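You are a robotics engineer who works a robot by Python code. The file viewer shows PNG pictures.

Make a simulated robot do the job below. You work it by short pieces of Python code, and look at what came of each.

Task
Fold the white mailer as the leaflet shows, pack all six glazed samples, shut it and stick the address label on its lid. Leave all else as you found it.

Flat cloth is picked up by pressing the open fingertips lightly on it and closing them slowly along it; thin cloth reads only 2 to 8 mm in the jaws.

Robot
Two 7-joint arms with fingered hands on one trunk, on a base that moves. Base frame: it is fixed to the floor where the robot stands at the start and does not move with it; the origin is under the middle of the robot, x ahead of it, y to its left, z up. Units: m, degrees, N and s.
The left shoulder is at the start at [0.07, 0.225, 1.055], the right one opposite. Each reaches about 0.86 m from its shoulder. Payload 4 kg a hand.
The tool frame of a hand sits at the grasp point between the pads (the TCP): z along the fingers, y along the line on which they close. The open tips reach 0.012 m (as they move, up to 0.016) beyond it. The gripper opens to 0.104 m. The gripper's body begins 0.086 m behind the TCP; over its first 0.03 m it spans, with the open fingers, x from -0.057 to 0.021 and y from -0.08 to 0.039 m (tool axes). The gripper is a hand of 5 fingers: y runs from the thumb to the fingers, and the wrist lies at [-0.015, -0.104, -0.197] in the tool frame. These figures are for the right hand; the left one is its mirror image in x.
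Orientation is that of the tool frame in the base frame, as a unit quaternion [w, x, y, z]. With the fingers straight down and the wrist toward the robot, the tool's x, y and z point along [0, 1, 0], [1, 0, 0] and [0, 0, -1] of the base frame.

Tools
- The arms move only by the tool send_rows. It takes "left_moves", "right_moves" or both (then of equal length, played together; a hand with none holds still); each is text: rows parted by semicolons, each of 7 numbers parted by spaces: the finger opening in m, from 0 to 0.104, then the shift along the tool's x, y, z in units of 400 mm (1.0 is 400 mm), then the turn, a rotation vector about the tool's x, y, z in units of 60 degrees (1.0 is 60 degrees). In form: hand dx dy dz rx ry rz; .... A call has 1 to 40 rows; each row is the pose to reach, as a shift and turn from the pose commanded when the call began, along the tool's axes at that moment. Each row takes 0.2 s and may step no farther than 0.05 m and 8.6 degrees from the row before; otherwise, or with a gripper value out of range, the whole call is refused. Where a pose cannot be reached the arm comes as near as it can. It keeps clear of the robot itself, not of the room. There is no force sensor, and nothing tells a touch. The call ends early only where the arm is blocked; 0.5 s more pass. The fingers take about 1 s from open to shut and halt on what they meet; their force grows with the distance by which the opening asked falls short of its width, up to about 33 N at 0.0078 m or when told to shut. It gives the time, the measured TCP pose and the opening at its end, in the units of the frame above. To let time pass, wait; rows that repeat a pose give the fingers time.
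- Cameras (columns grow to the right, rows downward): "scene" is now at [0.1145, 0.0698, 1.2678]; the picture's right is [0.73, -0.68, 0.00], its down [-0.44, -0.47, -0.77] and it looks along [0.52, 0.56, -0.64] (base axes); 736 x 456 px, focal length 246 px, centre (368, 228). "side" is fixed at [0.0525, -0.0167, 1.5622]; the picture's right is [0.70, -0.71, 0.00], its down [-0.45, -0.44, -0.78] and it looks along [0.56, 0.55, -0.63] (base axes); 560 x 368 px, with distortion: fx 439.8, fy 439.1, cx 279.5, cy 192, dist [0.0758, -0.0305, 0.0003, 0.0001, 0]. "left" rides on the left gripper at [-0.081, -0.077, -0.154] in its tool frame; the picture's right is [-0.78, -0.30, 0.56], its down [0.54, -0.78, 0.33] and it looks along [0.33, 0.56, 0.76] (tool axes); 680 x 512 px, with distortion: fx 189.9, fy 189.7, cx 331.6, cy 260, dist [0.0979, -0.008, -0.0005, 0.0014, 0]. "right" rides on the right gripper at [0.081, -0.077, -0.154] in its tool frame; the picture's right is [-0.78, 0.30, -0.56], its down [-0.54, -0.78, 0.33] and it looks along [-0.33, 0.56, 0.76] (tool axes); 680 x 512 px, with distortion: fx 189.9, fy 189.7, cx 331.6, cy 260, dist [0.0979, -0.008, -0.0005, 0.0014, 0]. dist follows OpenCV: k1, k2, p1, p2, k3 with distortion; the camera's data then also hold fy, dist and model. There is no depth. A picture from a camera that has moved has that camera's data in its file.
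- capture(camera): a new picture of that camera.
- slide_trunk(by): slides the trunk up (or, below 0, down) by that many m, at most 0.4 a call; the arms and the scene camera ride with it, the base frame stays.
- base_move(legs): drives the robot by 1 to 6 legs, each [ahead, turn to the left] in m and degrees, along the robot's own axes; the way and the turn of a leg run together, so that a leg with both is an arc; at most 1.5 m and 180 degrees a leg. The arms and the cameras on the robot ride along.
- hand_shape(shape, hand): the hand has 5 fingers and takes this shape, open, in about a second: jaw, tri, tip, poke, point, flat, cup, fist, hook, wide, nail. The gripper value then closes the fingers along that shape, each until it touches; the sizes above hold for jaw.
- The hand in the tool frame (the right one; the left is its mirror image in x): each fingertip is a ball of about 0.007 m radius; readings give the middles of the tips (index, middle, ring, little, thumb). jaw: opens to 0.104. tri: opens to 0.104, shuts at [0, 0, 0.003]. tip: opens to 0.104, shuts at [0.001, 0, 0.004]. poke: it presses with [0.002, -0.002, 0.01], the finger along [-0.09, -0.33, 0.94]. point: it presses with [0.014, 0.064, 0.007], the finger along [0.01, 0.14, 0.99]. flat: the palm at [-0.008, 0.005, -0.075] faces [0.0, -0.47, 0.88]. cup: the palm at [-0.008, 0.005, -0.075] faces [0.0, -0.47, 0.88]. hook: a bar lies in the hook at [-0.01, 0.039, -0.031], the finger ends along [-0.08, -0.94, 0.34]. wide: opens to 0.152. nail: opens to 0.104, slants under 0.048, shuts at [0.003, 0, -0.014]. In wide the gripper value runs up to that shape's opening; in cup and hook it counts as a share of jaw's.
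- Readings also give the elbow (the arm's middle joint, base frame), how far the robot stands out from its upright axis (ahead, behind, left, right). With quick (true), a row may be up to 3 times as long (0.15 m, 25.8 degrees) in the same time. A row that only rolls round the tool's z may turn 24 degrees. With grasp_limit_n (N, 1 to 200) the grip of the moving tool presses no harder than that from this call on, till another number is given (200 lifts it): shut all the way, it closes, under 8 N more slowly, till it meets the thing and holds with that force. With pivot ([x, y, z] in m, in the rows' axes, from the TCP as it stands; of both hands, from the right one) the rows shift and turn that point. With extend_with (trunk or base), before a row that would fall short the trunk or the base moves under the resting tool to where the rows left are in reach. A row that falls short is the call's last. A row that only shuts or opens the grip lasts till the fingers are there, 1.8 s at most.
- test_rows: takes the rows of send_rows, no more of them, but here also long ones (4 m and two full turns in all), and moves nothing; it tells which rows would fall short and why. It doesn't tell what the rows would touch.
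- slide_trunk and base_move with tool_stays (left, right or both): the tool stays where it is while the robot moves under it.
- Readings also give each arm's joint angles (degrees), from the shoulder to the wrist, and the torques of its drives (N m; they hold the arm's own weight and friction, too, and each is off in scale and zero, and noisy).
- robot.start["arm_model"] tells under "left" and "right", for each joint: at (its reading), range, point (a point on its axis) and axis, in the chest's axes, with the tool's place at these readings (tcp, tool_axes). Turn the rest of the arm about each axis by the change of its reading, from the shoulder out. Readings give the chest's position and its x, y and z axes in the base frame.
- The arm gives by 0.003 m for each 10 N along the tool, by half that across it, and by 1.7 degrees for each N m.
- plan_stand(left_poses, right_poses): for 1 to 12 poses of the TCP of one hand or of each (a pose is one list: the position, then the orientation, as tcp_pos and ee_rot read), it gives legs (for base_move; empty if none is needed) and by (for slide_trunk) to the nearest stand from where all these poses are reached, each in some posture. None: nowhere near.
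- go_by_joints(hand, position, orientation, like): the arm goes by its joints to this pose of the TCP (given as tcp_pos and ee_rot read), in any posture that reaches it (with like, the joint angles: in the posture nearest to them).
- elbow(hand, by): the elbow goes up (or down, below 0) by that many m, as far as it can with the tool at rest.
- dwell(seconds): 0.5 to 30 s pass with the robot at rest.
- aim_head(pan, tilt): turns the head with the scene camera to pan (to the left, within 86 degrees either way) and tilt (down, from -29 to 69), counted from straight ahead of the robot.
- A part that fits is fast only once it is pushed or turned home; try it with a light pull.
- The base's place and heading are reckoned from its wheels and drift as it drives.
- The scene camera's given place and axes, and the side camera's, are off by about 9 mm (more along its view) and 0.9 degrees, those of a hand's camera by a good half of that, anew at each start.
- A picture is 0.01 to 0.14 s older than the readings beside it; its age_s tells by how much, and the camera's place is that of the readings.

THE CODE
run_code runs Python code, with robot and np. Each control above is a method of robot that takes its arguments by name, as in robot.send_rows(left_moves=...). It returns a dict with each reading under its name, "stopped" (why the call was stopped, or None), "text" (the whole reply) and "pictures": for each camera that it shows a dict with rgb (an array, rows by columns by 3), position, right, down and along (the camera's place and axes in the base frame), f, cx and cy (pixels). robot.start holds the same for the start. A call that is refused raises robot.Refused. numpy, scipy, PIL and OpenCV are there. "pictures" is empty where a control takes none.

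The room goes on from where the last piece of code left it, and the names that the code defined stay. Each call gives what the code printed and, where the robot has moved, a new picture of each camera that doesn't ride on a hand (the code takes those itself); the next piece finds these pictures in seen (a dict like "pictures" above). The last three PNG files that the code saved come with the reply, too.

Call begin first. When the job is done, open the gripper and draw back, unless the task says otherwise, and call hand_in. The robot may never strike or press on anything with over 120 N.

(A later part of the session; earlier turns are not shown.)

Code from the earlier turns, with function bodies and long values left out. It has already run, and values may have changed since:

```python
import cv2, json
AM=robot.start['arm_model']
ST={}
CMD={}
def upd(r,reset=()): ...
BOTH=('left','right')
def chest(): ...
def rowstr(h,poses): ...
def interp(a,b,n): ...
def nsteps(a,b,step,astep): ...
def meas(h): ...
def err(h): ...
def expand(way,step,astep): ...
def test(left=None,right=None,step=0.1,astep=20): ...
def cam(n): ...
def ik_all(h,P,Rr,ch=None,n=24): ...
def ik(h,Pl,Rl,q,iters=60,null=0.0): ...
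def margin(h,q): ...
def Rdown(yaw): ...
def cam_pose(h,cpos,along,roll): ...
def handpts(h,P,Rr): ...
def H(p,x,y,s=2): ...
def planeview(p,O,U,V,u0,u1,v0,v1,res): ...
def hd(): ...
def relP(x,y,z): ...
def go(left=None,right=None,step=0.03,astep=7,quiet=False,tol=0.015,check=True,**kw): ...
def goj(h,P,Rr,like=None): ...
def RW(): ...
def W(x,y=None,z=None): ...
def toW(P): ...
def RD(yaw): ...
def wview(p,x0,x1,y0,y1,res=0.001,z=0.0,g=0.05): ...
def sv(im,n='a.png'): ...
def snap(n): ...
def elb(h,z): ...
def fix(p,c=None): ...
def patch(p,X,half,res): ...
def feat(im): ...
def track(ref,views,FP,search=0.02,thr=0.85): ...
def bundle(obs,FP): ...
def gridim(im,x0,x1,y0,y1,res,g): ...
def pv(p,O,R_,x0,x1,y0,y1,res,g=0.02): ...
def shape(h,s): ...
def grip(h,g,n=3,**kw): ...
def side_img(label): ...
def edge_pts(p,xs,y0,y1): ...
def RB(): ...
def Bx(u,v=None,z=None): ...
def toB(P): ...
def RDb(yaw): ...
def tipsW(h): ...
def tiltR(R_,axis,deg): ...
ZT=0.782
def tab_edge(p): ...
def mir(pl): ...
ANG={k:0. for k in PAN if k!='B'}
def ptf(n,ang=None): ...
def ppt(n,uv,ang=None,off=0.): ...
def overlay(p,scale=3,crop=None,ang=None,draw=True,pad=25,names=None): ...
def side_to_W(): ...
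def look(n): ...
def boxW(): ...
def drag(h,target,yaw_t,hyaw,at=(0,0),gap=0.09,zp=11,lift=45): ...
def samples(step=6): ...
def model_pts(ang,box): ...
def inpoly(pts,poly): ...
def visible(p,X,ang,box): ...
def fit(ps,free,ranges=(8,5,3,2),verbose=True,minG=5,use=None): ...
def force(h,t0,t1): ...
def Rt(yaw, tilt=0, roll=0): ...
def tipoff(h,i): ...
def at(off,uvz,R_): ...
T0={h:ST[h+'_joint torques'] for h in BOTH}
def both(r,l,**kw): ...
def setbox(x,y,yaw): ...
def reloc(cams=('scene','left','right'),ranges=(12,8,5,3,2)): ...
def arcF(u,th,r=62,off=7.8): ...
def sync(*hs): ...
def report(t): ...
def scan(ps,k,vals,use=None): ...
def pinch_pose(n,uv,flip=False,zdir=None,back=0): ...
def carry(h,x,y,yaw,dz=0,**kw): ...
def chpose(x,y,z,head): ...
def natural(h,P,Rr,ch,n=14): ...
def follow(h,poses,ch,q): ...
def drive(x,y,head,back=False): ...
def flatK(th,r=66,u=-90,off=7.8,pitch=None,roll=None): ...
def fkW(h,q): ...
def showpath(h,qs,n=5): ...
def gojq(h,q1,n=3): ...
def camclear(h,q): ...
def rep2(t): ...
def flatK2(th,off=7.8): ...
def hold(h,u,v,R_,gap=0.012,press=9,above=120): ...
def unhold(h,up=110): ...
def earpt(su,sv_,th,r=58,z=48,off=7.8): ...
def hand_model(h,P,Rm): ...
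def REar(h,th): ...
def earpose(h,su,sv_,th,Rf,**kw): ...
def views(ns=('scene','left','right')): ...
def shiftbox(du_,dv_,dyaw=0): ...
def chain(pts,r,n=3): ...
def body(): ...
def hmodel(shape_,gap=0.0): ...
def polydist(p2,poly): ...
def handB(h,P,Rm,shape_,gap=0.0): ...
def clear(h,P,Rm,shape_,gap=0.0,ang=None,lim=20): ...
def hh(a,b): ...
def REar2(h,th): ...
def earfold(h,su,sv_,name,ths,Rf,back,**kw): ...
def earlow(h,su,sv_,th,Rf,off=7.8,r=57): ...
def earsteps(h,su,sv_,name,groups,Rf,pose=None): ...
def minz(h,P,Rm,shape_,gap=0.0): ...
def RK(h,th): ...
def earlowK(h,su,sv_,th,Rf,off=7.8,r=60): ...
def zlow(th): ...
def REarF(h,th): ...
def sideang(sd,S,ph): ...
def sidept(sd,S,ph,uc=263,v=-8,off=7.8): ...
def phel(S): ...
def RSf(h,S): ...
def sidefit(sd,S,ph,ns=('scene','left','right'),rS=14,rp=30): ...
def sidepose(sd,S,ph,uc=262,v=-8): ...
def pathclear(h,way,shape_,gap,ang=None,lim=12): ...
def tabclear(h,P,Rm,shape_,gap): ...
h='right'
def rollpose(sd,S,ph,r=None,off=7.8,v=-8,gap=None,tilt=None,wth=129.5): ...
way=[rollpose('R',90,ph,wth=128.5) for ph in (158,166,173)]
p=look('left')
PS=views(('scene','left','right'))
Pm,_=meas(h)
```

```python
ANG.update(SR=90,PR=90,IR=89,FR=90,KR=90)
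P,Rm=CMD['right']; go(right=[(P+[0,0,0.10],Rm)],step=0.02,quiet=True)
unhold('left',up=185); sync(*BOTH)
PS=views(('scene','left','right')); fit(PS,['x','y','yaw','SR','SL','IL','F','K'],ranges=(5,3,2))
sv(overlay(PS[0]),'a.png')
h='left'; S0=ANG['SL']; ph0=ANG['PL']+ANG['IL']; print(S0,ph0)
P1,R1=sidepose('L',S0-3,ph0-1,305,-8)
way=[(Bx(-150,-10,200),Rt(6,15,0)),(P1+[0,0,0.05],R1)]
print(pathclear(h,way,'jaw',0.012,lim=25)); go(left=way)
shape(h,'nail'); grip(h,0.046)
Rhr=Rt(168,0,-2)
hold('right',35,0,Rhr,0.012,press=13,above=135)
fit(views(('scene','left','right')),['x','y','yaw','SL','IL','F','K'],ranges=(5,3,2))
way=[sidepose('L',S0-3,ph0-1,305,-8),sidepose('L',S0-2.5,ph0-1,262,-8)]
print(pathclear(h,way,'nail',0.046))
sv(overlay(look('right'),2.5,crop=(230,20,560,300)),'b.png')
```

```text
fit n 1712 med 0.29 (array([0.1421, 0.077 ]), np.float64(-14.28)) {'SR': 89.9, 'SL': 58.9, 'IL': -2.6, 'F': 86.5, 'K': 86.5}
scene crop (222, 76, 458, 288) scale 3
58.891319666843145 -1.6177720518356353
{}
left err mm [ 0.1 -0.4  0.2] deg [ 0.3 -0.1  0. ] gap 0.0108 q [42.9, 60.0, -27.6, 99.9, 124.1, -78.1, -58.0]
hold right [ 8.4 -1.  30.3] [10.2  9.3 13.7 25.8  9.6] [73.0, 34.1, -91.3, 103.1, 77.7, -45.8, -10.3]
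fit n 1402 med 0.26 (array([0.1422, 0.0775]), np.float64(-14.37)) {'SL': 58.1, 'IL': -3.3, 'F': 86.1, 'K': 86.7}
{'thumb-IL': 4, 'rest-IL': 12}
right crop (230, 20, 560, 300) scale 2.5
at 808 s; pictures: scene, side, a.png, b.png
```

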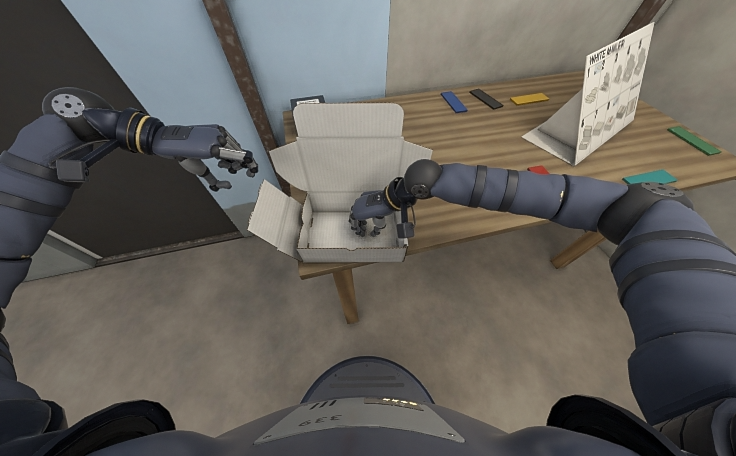

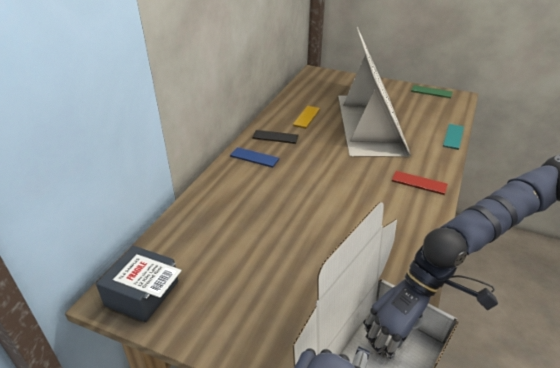

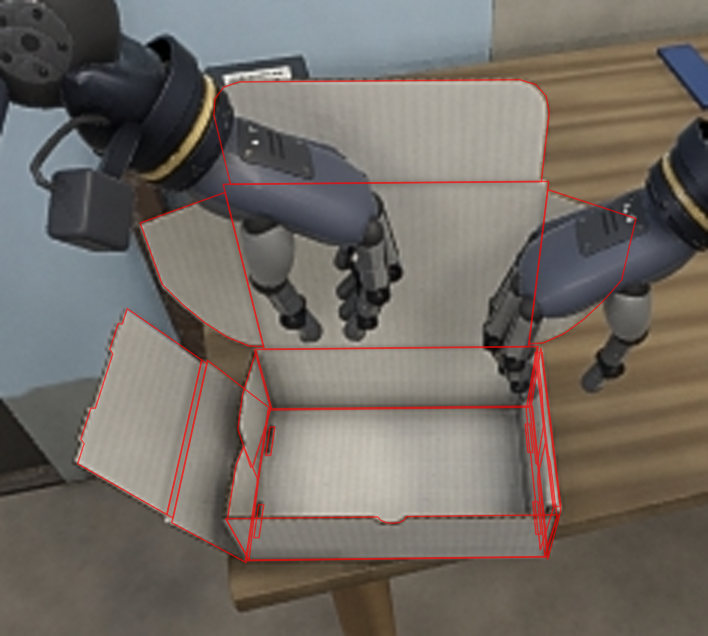

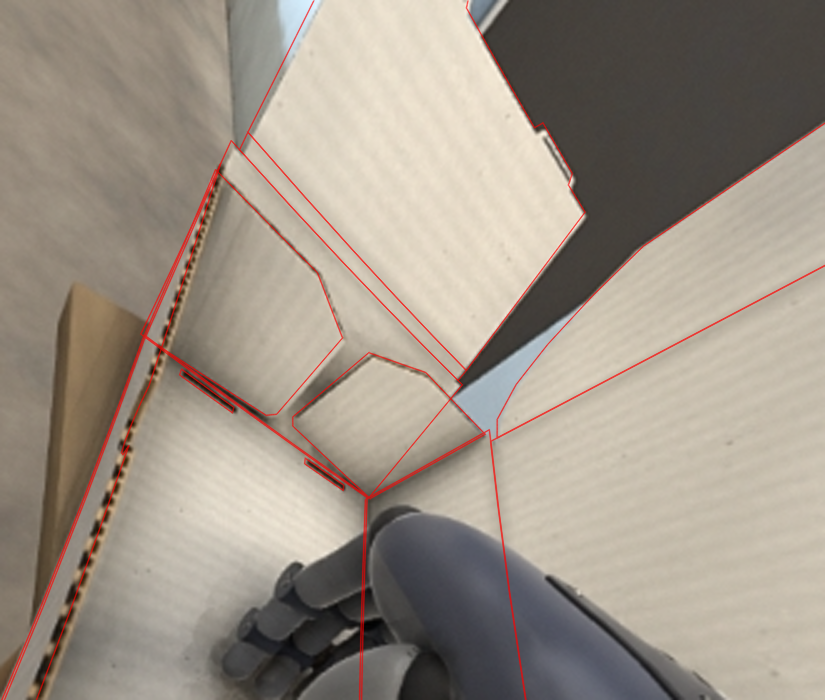

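```python
go(left=way,step=0.012,quiet=True)
go(left=[sidepose('L',S,ph) for S,ph in((62,4),(70,8),(78,12),(85,14),(90,18),(90,27),(90,35),(90,42),(90,50),(90,58),(90,65))],step=0.01)
PS=sidefit('L',89,65)
sv(overlay(PS[2],2.5,crop=(230,20,560,300)),'a.png')
go(left=[sidepose('L',S,ph) for S,ph in((88,52),(80,47),(70,42),(60,36),(56,30))],step=0.012)
P,Rm=CMD[h]; go(left=[(P+[0,0,0.06],Rm)],step=0.012,quiet=True)
shape(h,'jaw'); grip(h,0.064)
PS=sidefit('L',60,30)
sv(overlay(PS[0]),'b.png'); sv(overlay(PS[2],2.5,crop=(230,20,560,300)),'c.png')
```

```text
left err mm [-0.6  1.3  2.2] deg [0.5 0.2 0.2] gap 0.0454 q [43.0, 41.6, -42.4, 105.9, 101.8, -61.8, -46.3]
fit n 1040 med 0.24 (array([0.1404, 0.0772]), np.float64(-14.59)) {'SL': 89.5, 'IL': 32.3, 'F': 86.8, 'K': 86.3}
   phi 64.8
right crop (230, 20, 560, 300) scale 2.5
left err mm [ 0.5 -0.2  0.6] deg [ 0.5 -0.1  0.2] gap 0.0467 q [38.4, 53.9, -33.0, 102.1, 116.4, -70.2, -59.2]
fit n 1286 med 0.27 (array([0.1411, 0.0781]), np.float64(-14.63)) {'SL': 62.3, 'IL': 14.9, 'F': 86.0, 'K': 86.7}
   phi 29.9
scene crop (243, 76, 457, 286) scale 3
right crop (230, 20, 560, 300) scale 2.5
at 822 s; pictures: scene, side, a.png, b.png, c.png
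```

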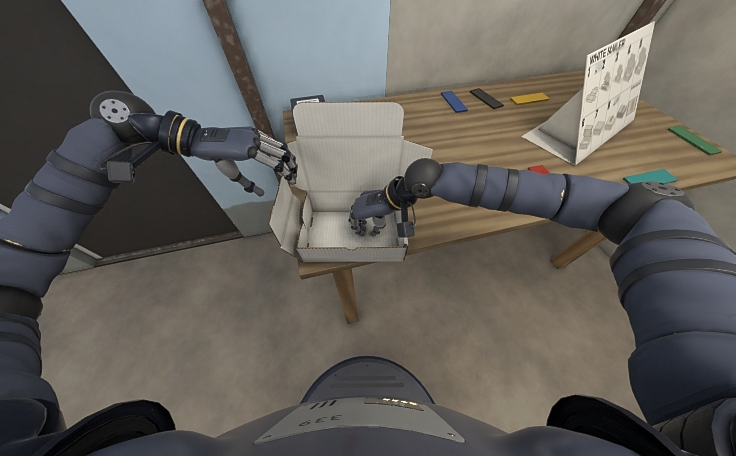

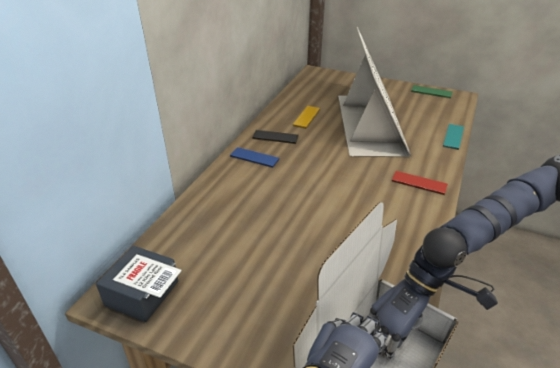

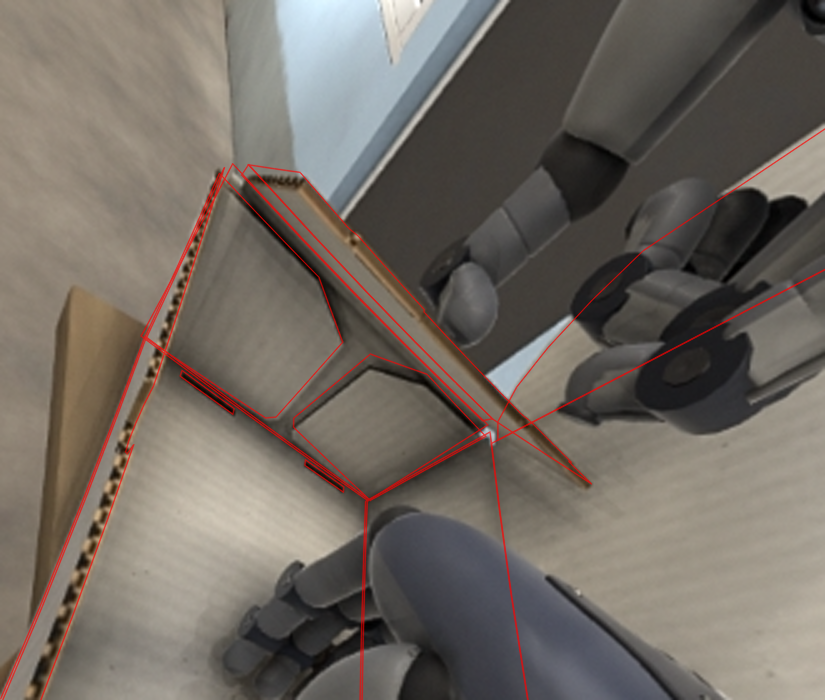

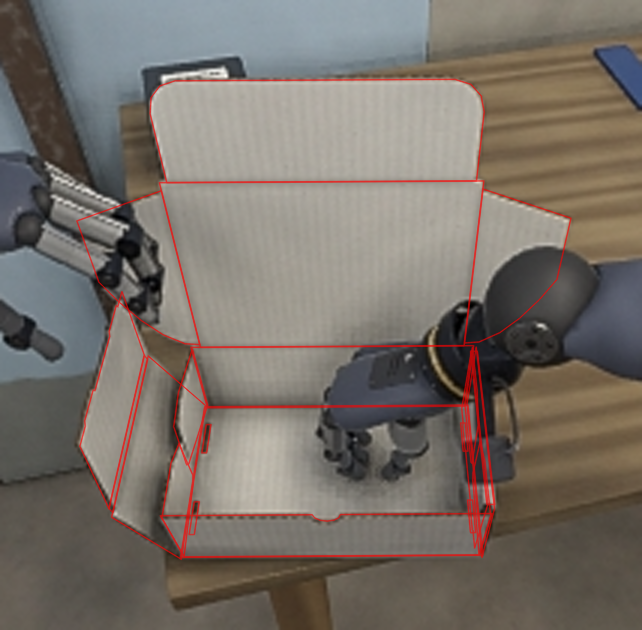

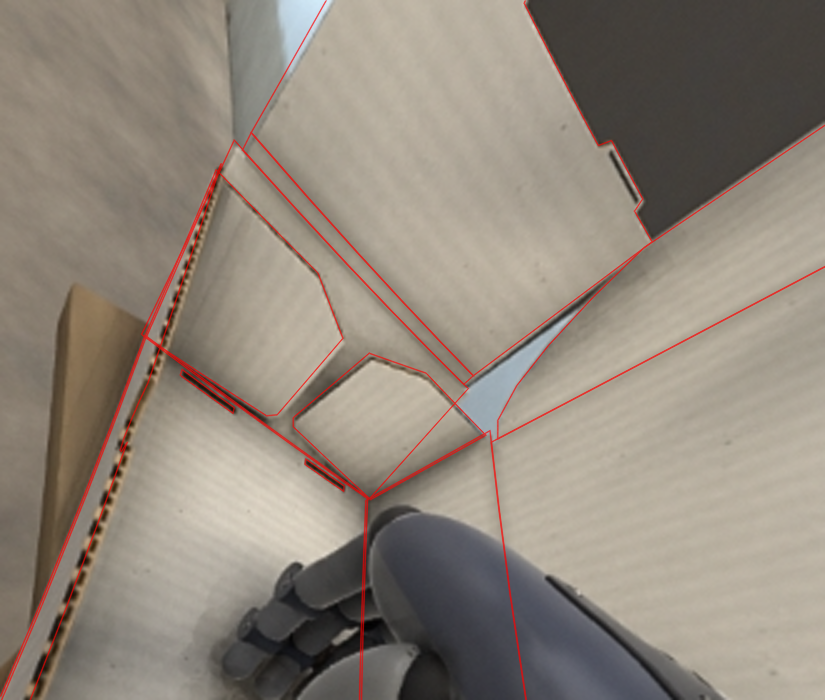

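```python
Pa,Ra,g=rollpose('L',62,30,off=22,gap=0.064)
way=[(Pa+[0,0,0.055],Ra,g),(Pa,Ra,g)]
print(pathclear(h,way,'jaw',None))
for S,ph in [(90,70),(90,100),(90,135),(90,180)]:
    P,Rm,g=rollpose('L',S,ph); print(toB(P).round(0),{k:v for k,v in clear(h,P,Rm,'jaw',g,{**sideang('L',S,ph),'FL':90,'KL':90},lim=25).items() if k[-1] not in 'L'},hh((P,Rm,'jaw',g),(*CMD['right'],'jaw',0.012)))
go(left=way,step=0.02); T0[h]=ST[h+'_joint torques']
go(left=[rollpose('L',S,ph,gap=0.064) for S,ph in[(62,30),(68,32),(76,37),(84,42),(90,48),(90,56),(90,64),(90,72)]]+[rollpose('L',90,81,gap=0.060),rollpose('L',90,90,gap=0.056)],step=0.009)
print(toB(tipsW(h)).round(1))
ANG.update(FL=90,KL=90)
PS=sidefit('L',89,90,rp=12,rS=6)
sv(overlay(PS[2],2.5,crop=(230,20,560,300)),'a.png')
way=[rollpose('L',90,98,gap=0.056),rollpose('L',90,107,gap=0.0528)]+[rollpose('L',90,ph,wth=129) for ph in (120,130,140,150)]
go(left=way,step=0.012)
print(toB(tipsW(h)).round(1))
PS=sidefit('L',89,146,rp=10,rS=5)
sv(overlay(PS[0]),'b.png'); sv(overlay(PS[2],3.5,crop=(260,50,490,260)),'c.png')
```

```text
{}
[-102.   -8.   95.] {} (59, 'rest', 'body')
[-98.  -8.  70.] {} (51, 'index', 'body')
[-103.   -8.   48.] {} (54, 'index', 'body')
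[-118.   -8.   33.] {'index-B': 20, 'rest-B': 20, 'thumb-B': 22} (71, 'index', 'body')
left err mm [0.1 0.8 0.7] deg [ 0.4 -0.   0. ] gap 0.0641 q [35.6, 58.2, -29.8, 93.1, 124.3, -79.1, -72.2]
left err mm [-0.4  0.6  2. ] deg [0.4 0.1 0.2] gap 0.0521 q [36.3, 47.5, -37.8, 99.8, 112.2, -67.2, -63.5]
[[ -67.5  -13.9   89.4]
 [ -68.1    4.2   89.8]
 [ -68.9   20.2   94.1]
 [ -71.9   36.2  106.2]
 [-130.5   -7.3   60.8]]
fit n 1148 med 0.26 (array([0.1415, 0.0782]), np.float64(-14.65)) {'SL': 88.9, 'IL': 44.4, 'F': 85.6, 'K': 86.7}
   phi 89.4
right crop (230, 20, 560, 300) scale 2.5
left err mm [1.5 1.  4.1] deg [ 0.5 -0.3  0.2] gap 0.0374 q [44.5, 46.0, -47.9, 102.4, 94.3, -71.5, -50.3]
[[ -78.8  -13.2   43.5]
 [ -78.6    3.8   44.1]
 [ -80.7   19.2   47.8]
 [ -82.    35.9   60.1]
 [-128.4   -7.2   38.7]]
fit n 1057 med 0.27 (array([0.1412, 0.0772]), np.float64(-14.52)) {'SL': 87.4, 'IL': 64.2, 'F': 86.0, 'K': 86.5}
   phi 137.2
scene crop (243, 77, 457, 287) scale 3
right crop (260, 50, 490, 260) scale 3.5
at 830 s; pictures: scene, side, a.png, b.png, c.png
```

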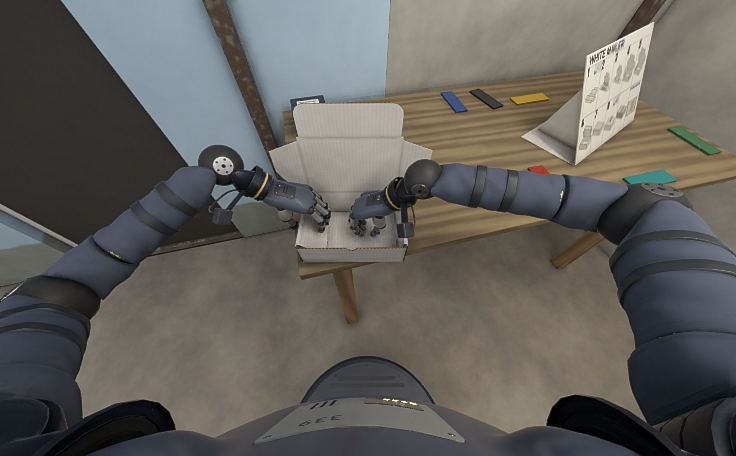

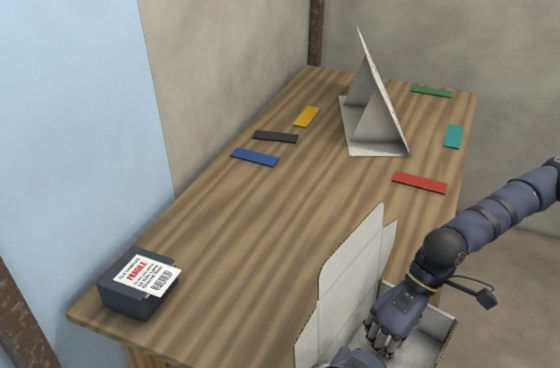

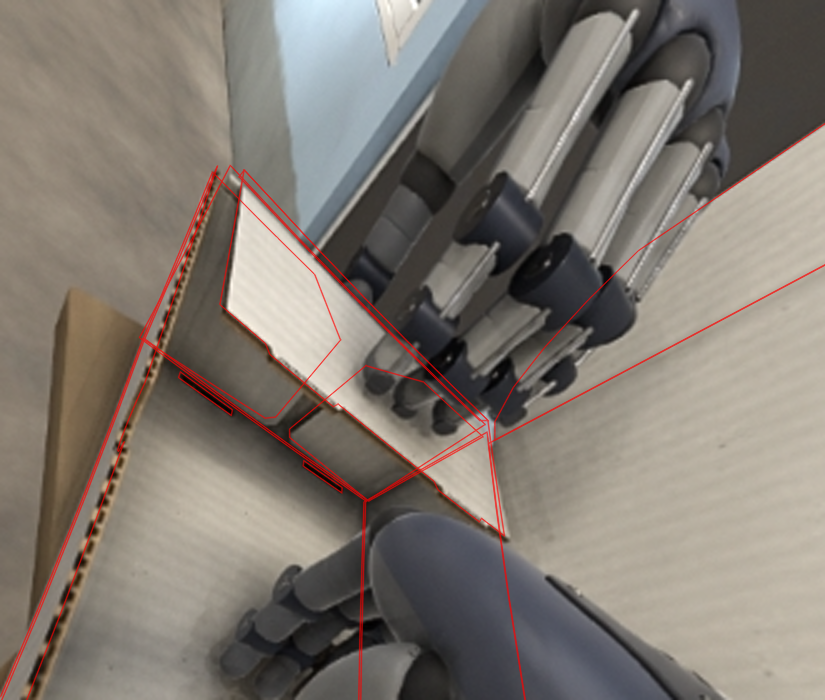

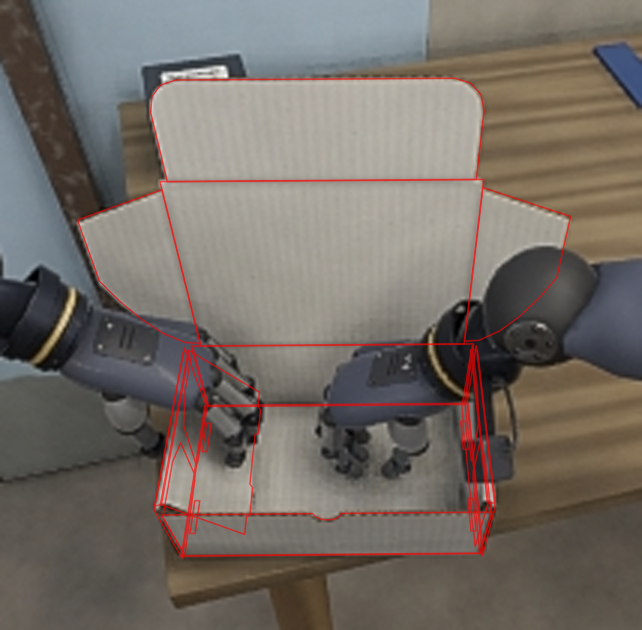

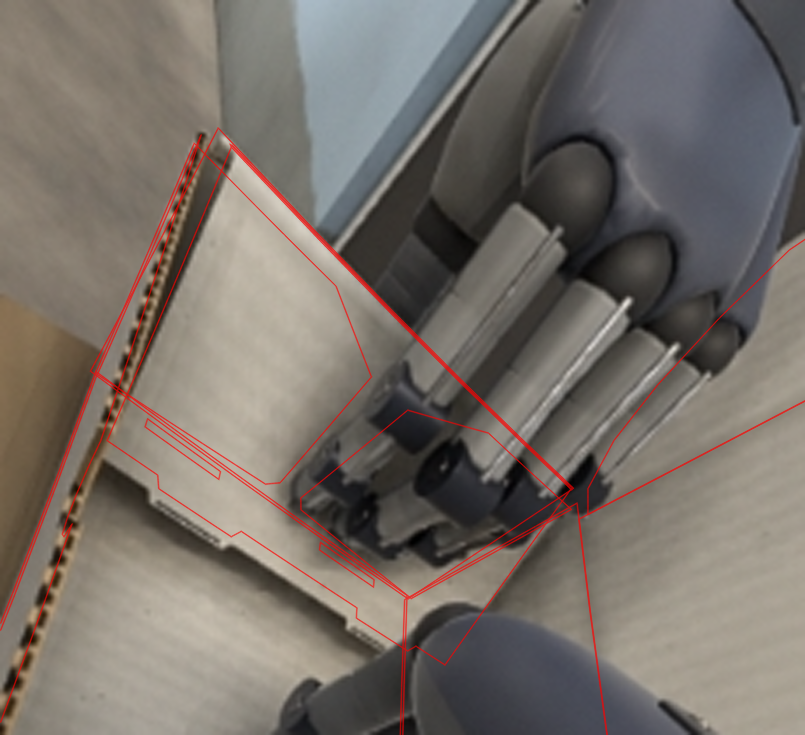

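```python
def pinchpose(sd,g,z,t=3,wth=128.5,v=-8):
    su=-1 if sd=='L' else 1
    return (Bx(su*(wth-g*500-7),v,z),Rt(0 if sd=='L' else 180,t,0),g)
go(left=[pinchpose('L',0.025,41,5),pinchpose('L',0.018,41,4),pinchpose('L',0.012,41,3)],step=0.004)
print(toB(tipsW(h)).round(1))
sv(overlay(look('right'),5,crop=(280,130,430,250),draw=False),'a.png')
go(left=[pinchpose('L',0.007,41,2)],step=0.004); grip(h,0.002,n=3)
print(toB(tipsW(h)).round(1),ST['left_finger_gap'],err(h))
ANG.update(SL=90,PL=90,IL=89)
sv(overlay(look('right'),5,crop=(280,130,430,250),draw=False),'b.png');sv(overlay(look('right'),5,crop=(280,130,430,250)),'c.png')
```

```text
left err mm [0.2 1.8 0.2] deg [ 0.  -0.   0.1] gap 0.0257 q [46.0, 46.3, -49.1, 102.9, 92.1, -73.7, -48.2]
[[ -97.   -12.7   39.9]
 [ -96.4    4.1   39.6]
 [ -93.9   20.7   42.4]
 [ -96.5   36.6   54.3]
 [-128.7   -5.8   39.5]]
right crop (280, 130, 430, 250) scale 5
left err mm [1.5 1.  1.3] deg [ 0.2 -0.3  0.1] gap 0.0204 q [46.4, 46.3, -49.5, 103.1, 91.5, -74.1, -47.7]
[[ -98.7  -14.    39.8]
 [ -99.4    3.7   39.9]
 [ -98.6   20.8   43. ]
 [-103.3   35.7   55.2]
 [-127.6   -6.9   39.8]] 0.0171 (array([0.0015, 0.0011, 0.0017]), array([ 0.2936, -0.3353,  0.0884]))
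right crop (280, 130, 430, 250) scale 5
right crop (280, 130, 430, 250) scale 5
at 833 s; pictures: scene, side, a.png, b.png, c.png
```

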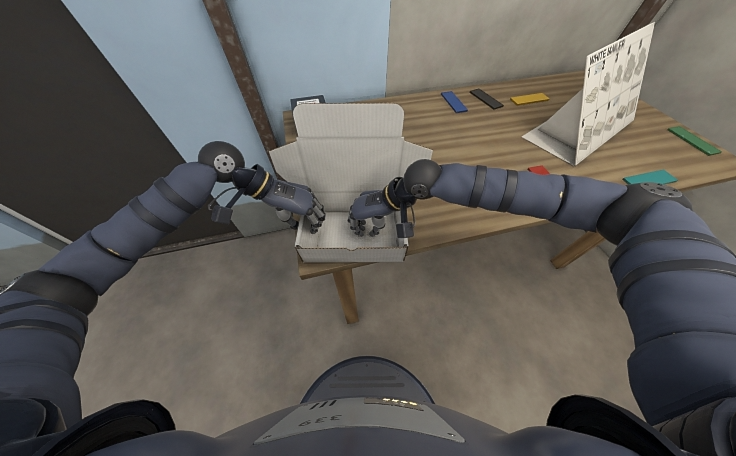

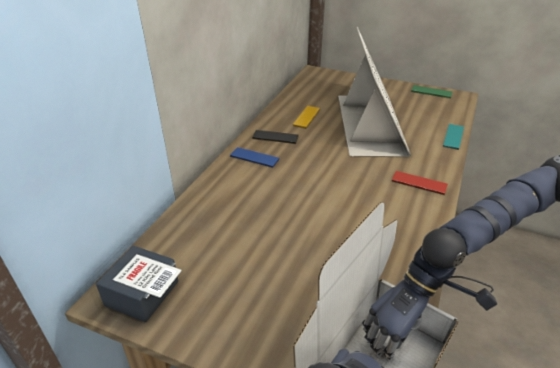

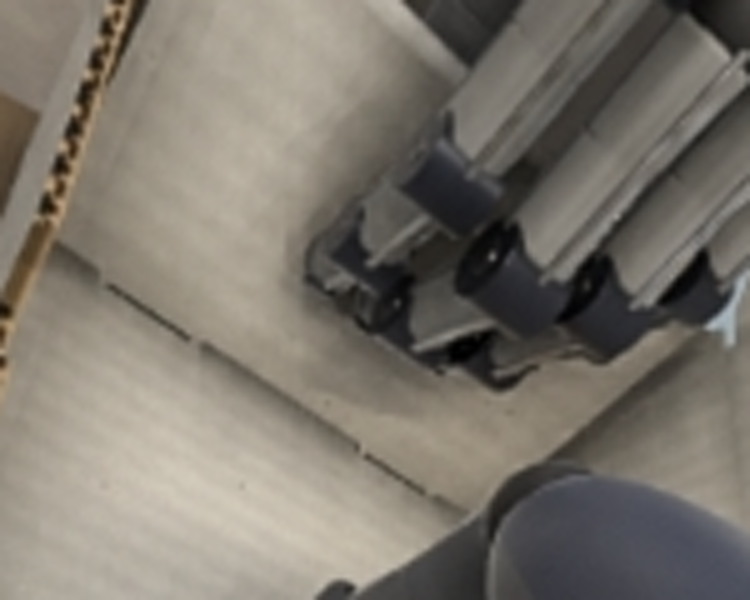

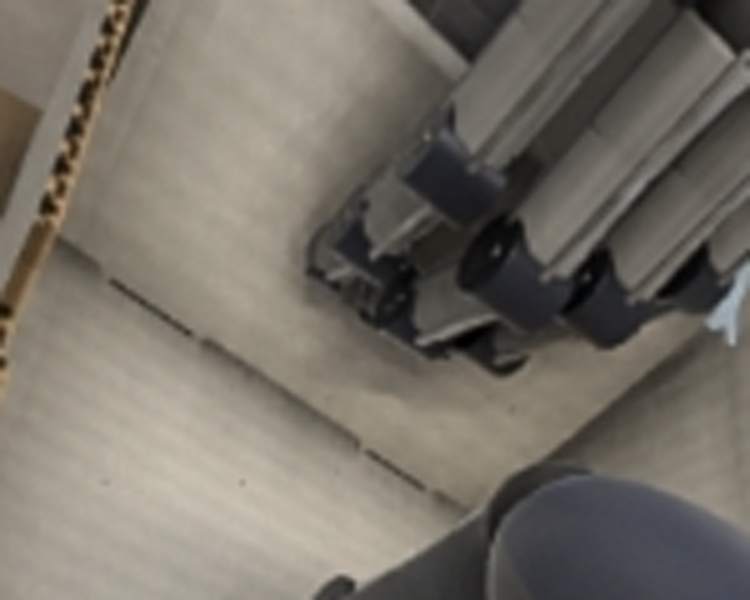

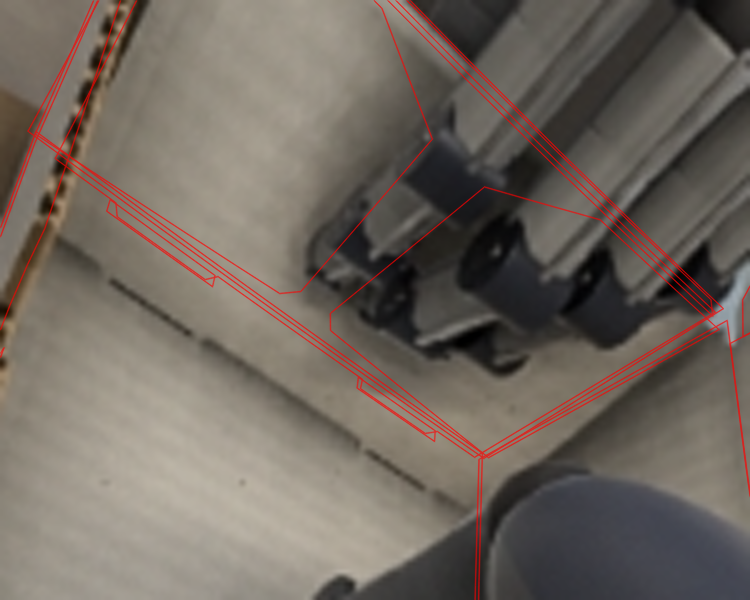

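```python
for z,t,w in [(44,4,127.5),(46,7,126.5)]:
    P,Rm,_=pinchpose('L',0.007,z,t,wth=w); go(left=[(P,Rm,0.002)],step=0.002,astep=2)
    print(toB(tipsW(h)).round(1),ST['left_finger_gap'])
    if abs(toB(tipsW(h))[0,0])>105: break
sv(overlay(look('right'),5,crop=(280,130,430,250),draw=False),'b.png');sv(overlay(look('right'),5,crop=(280,130,430,250)),'c.png')
```

```text
left err mm [-2.4 -0.7 -0.8] deg [ 0.2 -0.   0. ] gap 0.0116 q [45.3, 46.9, -48.4, 102.9, 93.2, -73.3, -49.4]
[[-109.8  -12.8   40.9]
 [-108.5    2.3   42.6]
 [-107.4   18.8   45. ]
 [-107.    35.1   56.9]
 [-127.3   -7.8   41.9]] 0.0116
right crop (280, 130, 430, 250) scale 5
right crop (280, 130, 430, 250) scale 5
at 834 s; pictures: scene, side, b.png, c.png
```

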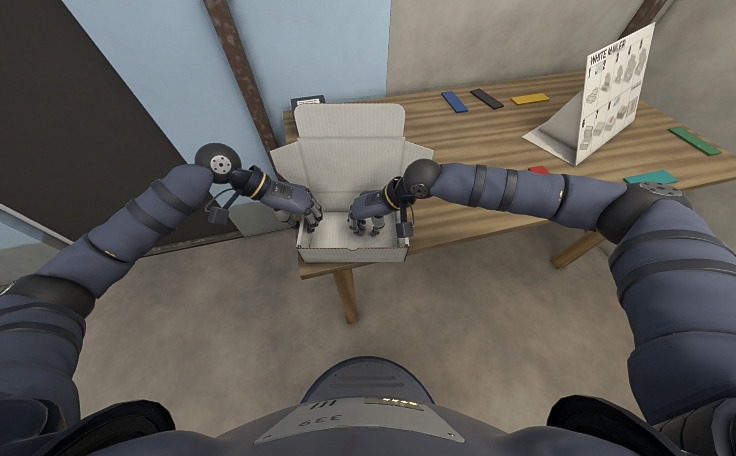

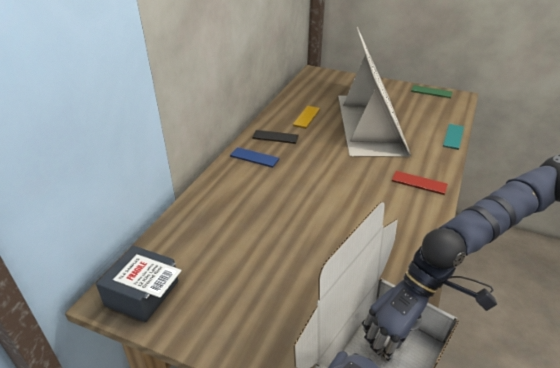

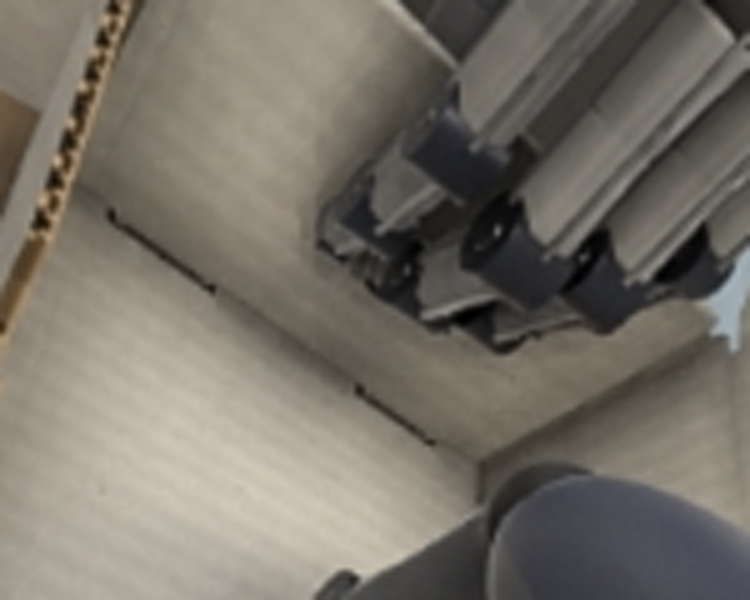

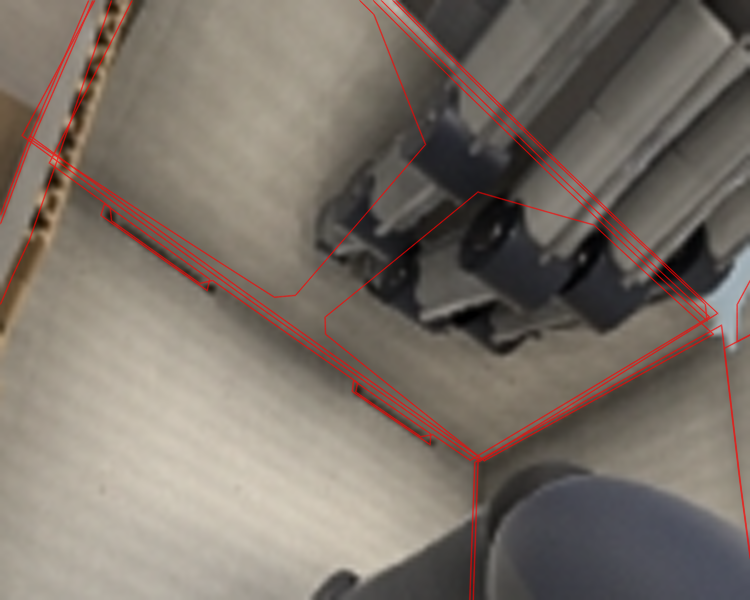

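```python
P,Rm,_=pinchpose('L',0.007,41,2,wth=128); go(left=[(P,Rm,0.002)],step=0.002,quiet=True)
grip(h,0.016,n=3); grip(h,0.03,n=3)
sv(overlay(look('right'),5,crop=(280,130,430,250),draw=False),'a.png')
P,Rm=CMD['left']; go(left=[(P+[0,0,0.10],Rm)],step=0.02,quiet=True)
unhold('right',up=130); sync(*BOTH)
PS=views(('scene','left','right')); fit(PS,['x','y','yaw','SR','SL','F','K','D'],ranges=(5,3,2))
sv(overlay(PS[0],4,draw=False),'b.png'); sv(overlay(PS[2],2.5,crop=(200,120,520,400),draw=False),'c.png')
```

```text
right crop (280, 130, 430, 250) scale 5
fit n 1361 med 0.28 (array([0.1408, 0.0776]), np.float64(-14.45)) {'SR': 88.3, 'SL': 89.7, 'F': 86.4, 'K': 87.1, 'D': -1.8}
scene crop (243, 78, 457, 288) scale 4
right crop (200, 120, 520, 400) scale 2.5
at 844 s; pictures: scene, side, a.png, b.png, c.png
```

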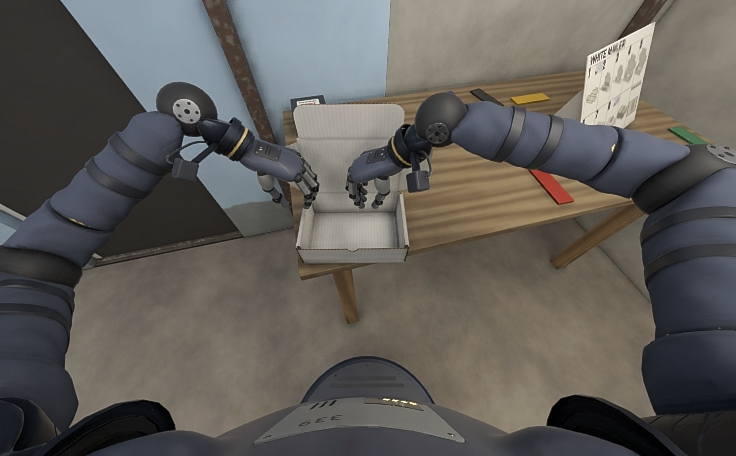

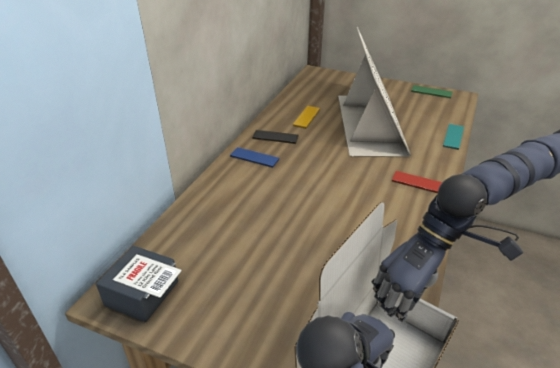

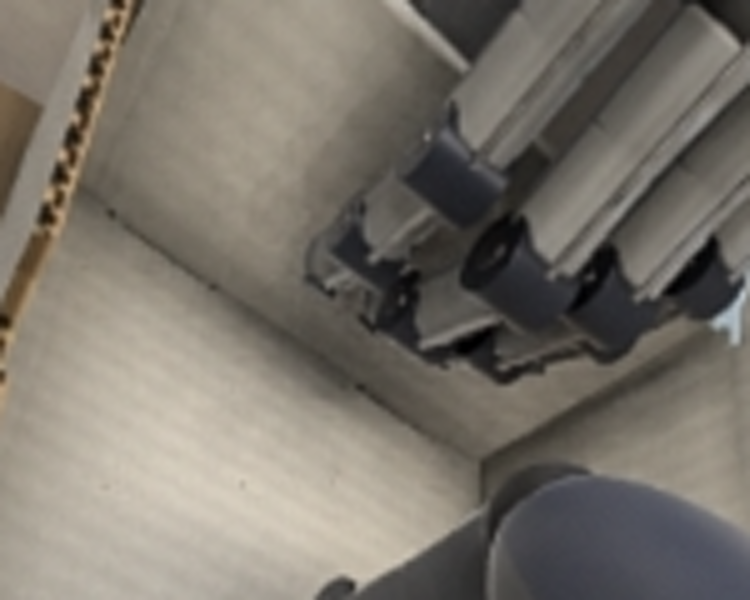

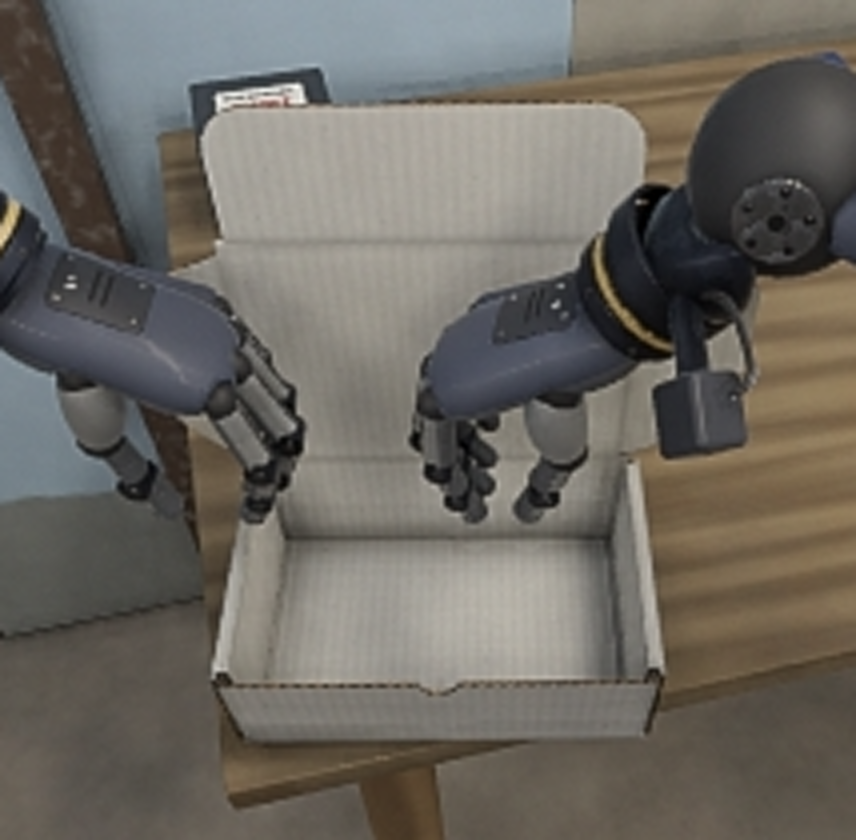

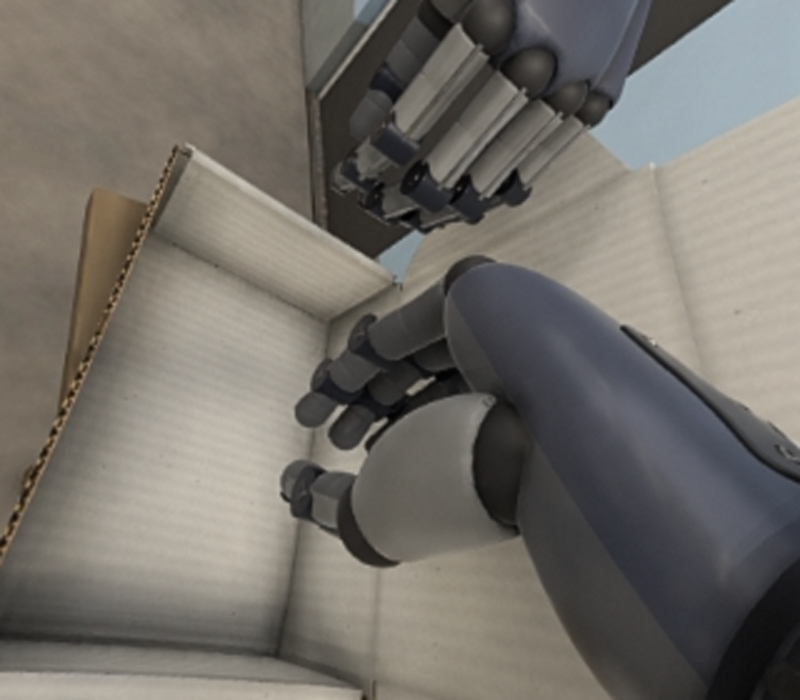

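```python
print(np.round(AM['right']['point'],3)); print(np.round(AM['right']['axis'],2)); print(AM['right']['range']); print(AM['right']['at'],AM['right']['tcp'])
pts=np.array(AM['right']['point']); print('upper',np.linalg.norm(pts[3]-pts[1]),'fore',np.linalg.norm(pts[5]-pts[3]))
print({k:ST[k] for k in ST if not k.startswith(('left','right')) and k not in('text','pictures')})
print(robot.start['text'][:2500])
```

```text
[[ 0.07  -0.155  0.   ]
 [ 0.07  -0.225  0.   ]
 [ 0.161 -0.251  0.028]
 [ 0.378 -0.293  0.098]
 [ 0.377 -0.194  0.122]
 [ 0.336  0.009  0.158]
 [ 0.369  0.009  0.114]]
[[ 0.   -1.   -0.  ]
 [ 0.29  0.   -0.96]
 [ 0.92 -0.26  0.28]
 [-0.34 -0.23  0.91]
 [-0.2   0.97  0.17]
 [-0.8  -0.06 -0.6 ]
 [ 0.6   0.   -0.8 ]]
[[-66.0, 170.0], [-23.0, 147.0], [-147.0, 147.0], [2.0, 144.0], [-164.0, 164.0], [-115.0, 115.0], [-172.0, 172.0]]
[106.71, 15.14, -76.24, 112.8, -105.36, 104.73, -86.72] [0.4401, 0.0241, -0.0395]
upper 0.33053632175602127 fore 0.3106936915999422
{'stopped': None, 't': 844.3, 'trunk travel left (down, up)': [-0.614, 0.326], 'robot x, y, heading': [0.5888, -0.346, 97.6], 'stands out': [0.54, 0.27, 0.537, 0.466], 'chest position': [0.5902, -0.3441, 1.1205], 'chest axes': [[-0.134, 0.991, -0.0002], [-0.991, -0.134, 0.0], [0.0, 0.0002, 1.0]], 'head pan, tilt': [0.1, 55.0]}
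t: 0.0
left_tcp_pos: [0.4164, 0.4474, 1.0678]
left_ee_rot: [0.001, 0.707, 0.707, 0.0]
left_finger_gap: 0.1036
left_shape: jaw
left_fingertips: [[-0.0059, 0.059, 0.0032], [0.0104, 0.0592, 0.0038], [0.0275, 0.0596, -0.0001], [0.0429, 0.0564, -0.0189], [-0.0004, -0.0595, 0.0019]]
left_joint angles: [3.0, 90.9, 37.5, 110.5, 91.9, -93.0, 21.0]
left_joint torques: [8.78, 12.79, 7.47, -2.22, -0.28, 0.58, 0.18]
left_elbow: [0.0845, 0.556, 1.0714]
right_tcp_pos: [0.4408, 0.0242, 1.0158]
right_ee_rot: [0.001, 0.707, 0.707, 0.001]
right_finger_gap: 0.1035
right_shape: jaw
right_fingertips: [[0.0064, 0.0585, 0.0026], [-0.0113, 0.0589, 0.0041], [-0.0287, 0.0588, -0.0005], [-0.0426, 0.0563, -0.0187], [-0.0003, -0.0593, 0.0018]]
right_joint angles: [106.7, 15.1, -76.2, 112.8, -105.4, 104.7, -86.7]
right_joint torques: [20.23, 1.3, 7.63, -1.97, -1.11, 0.08, 0.05]
right_elbow: [0.3819, -0.2903, 1.1533]
trunk travel left (down, up): [-0.55, 0.39]
robot x, y, heading: [0.0005, -0.0007, 0.1]
stands out: [0.516, 0.27, 0.618, 0.355]
chest position: [0.0009, -0.0002, 1.054]
chest axes: [[1.0, 0.0, -0.0001], [0.0, 1.0, -0.0002], [0.0001, 0.0002, 1.0]]
head pan, tilt: [47.3, 40.1]
at 844 s; pictures: none, as the robot has not moved
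```

```python
def wallpose(h,z,g,v=-5): 
    return (Bx((-117.5 if h=='left' else 117.5),v,z),Rt(0 if h=='left' else 180,0,0),g)
go(left=[wallpose('left',130,0.035)],right=[wallpose('right',130,0.035)],quiet=True)
for h in BOTH: print(pathclear(h,[wallpose(h,48,0.035)],'jaw',None,lim=15))
go(left=[wallpose('left',48,0.035)],right=[wallpose('right',48,0.035)],step=0.02)
go(left=[wallpose('left',48,0.0)]*1,right=[wallpose('right',48,0.0)]*1,grasp_limit_n=12,quiet=True)
robot.dwell(seconds=0.6); 
def carry2(x,y,yaw,dz=0,**kw):
    rel={h:(toB(CMD[h][0]),RB().T@CMD[h][1]) for h in BOTH}; (x0,y0),a0=boxW(); way={h:[] for h in BOTH}
    n=max(1,int(abs(yaw-a0)/4)+1)
    for s in np.linspace(0,1,n+1)[1:]:
        setbox(x0+(x-x0)*s,y0+(y-y0)*s,a0+(yaw-a0)*s)
        for h in BOTH: way[h].append((Bx(rel[h][0]+[0,0,dz*s]),RB()@rel[h][1]))
    return go(**way,**kw)
(x0,y0),a0=boxW()
r=carry2(x0,y0,a0,dz=3,step=0.004,quiet=True); print(ST['left_finger_gap'],ST['right_finger_gap'])
carry2(0.24,0.15,0,step=0.012)
carry2(0.24,0.15,0,dz=-3,step=0.003,quiet=True)
go(left=[wallpose('left',48,0.035)],right=[wallpose('right',48,0.035)],grasp_limit_n=200,quiet=True)
go(left=[wallpose('left',135,0.035,v=-20)],right=[wallpose('right',135,0.035,v=-20)],step=0.02,quiet=True); sync(*BOTH)
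PS=views(('scene','left','right')); fit(PS,['x','y','yaw','F','K','D'],ranges=(6,4,2))
sv(overlay(PS[0],4),'b.png')
```

```text
{'rest-PL': 14, 'rest-IL': 13, 'thumb-SL': 12, 'thumb-PL': 13, 'index-PL': 14, 'index-IL': 13}
{'thumb-SR': 11, 'thumb-PR': 11, 'index-IR': 14, 'rest-IR': 14}
left err mm [ 0.  -1.9  1.6] deg [ 0.1 -0.1 -0.1] gap 0.0338 q [48.9, 46.4, -50.7, 104.2, 91.1, -75.9, -45.3]
right err mm [ 0.6 -2.  -0.2] deg [ 0.1  0.4 -0.1] gap 0.0317 q [73.4, 45.8, -84.3, 104.1, 100.0, -55.8, -39.5]
0.0061 0.0023
left err mm [ 3.  -2.9  1.4] deg [-0.1  0.1 -0.5] gap 0.0057 q [54.8, 31.3, -55.0, 93.8, 77.1, -71.7, -27.5]
right err mm [ 0.6 -0.9 -0.4] deg [-0.2 -0.   0.3] gap 0.0017 q [75.1, 32.3, -78.0, 60.1, 113.9, -80.5, -82.0]
fit n 1528 med 0.35 (array([0.2409, 0.1522]), np.float64(0.59)) {'F': 86.8, 'K': 89.2, 'D': -3.7}
scene crop (275, 48, 469, 263) scale 4
at 859 s; pictures: scene, side, b.png
```

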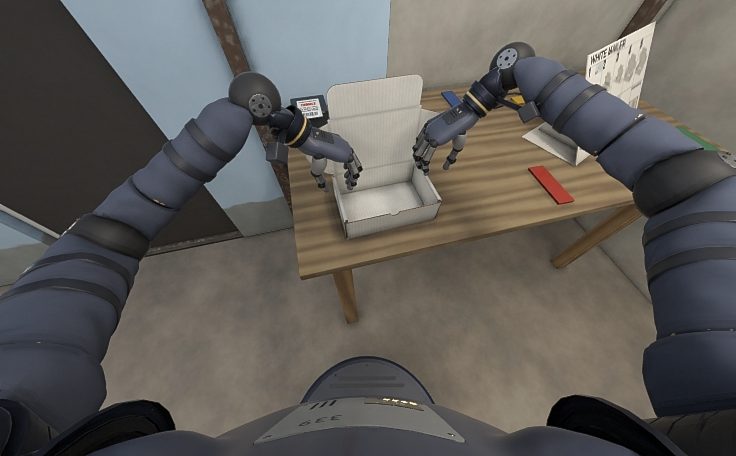

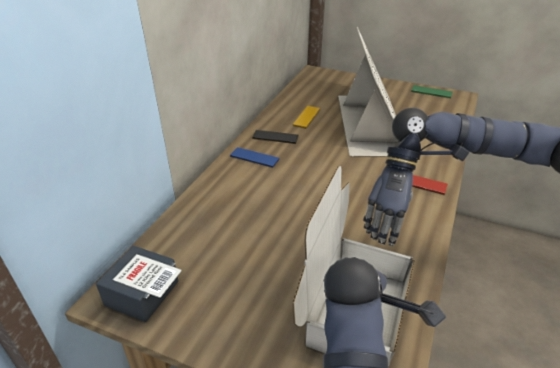

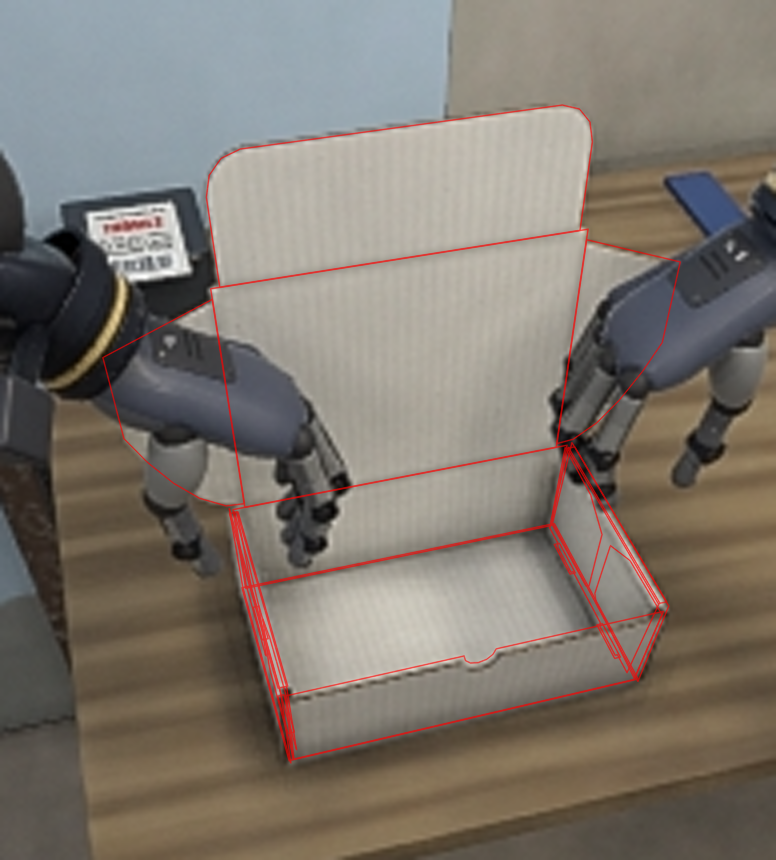

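```python
def travel(h,z=0.17,x=0.42,y=0.14):
    s=1 if h=='left' else -1
    return (relP(x,s*y,ZT+z),RD(hd()-s*55))
go(left=[(Bx(-130,-130,160),Rt(10,0,0)),travel('left')],right=[(Bx(100,-130,160),Rt(165,0,0)),travel('right')])
for pan,tilt,n in [(-70,35,'a'),(-35,30,'b')]:
    r=robot.aim_head(pan=pan,tilt=tilt); upd(r); sv(cv2.resize(look('scene')['rgb'],None,fx=1.6,fy=1.6,interpolation=cv2.INTER_CUBIC),n+'.png')
print(ST['stands out'])
```

```text
left err mm [-1.5 -0.1 -0.2] deg [-0.1 -0.2  0.2] gap 0.0353 q [56.2, 52.6, -44.9, 137.3, 63.8, -87.4, 38.4]
right err mm [ 0.4  0.1 -1. ] deg [ 0.3  0.4 -0. ] gap 0.0329 q [85.2, 61.4, -78.9, 122.9, 102.4, -61.1, -17.7]
[0.486, 0.27, 0.554, 0.574]
at 864 s; pictures: scene, side, a.png, b.png
```

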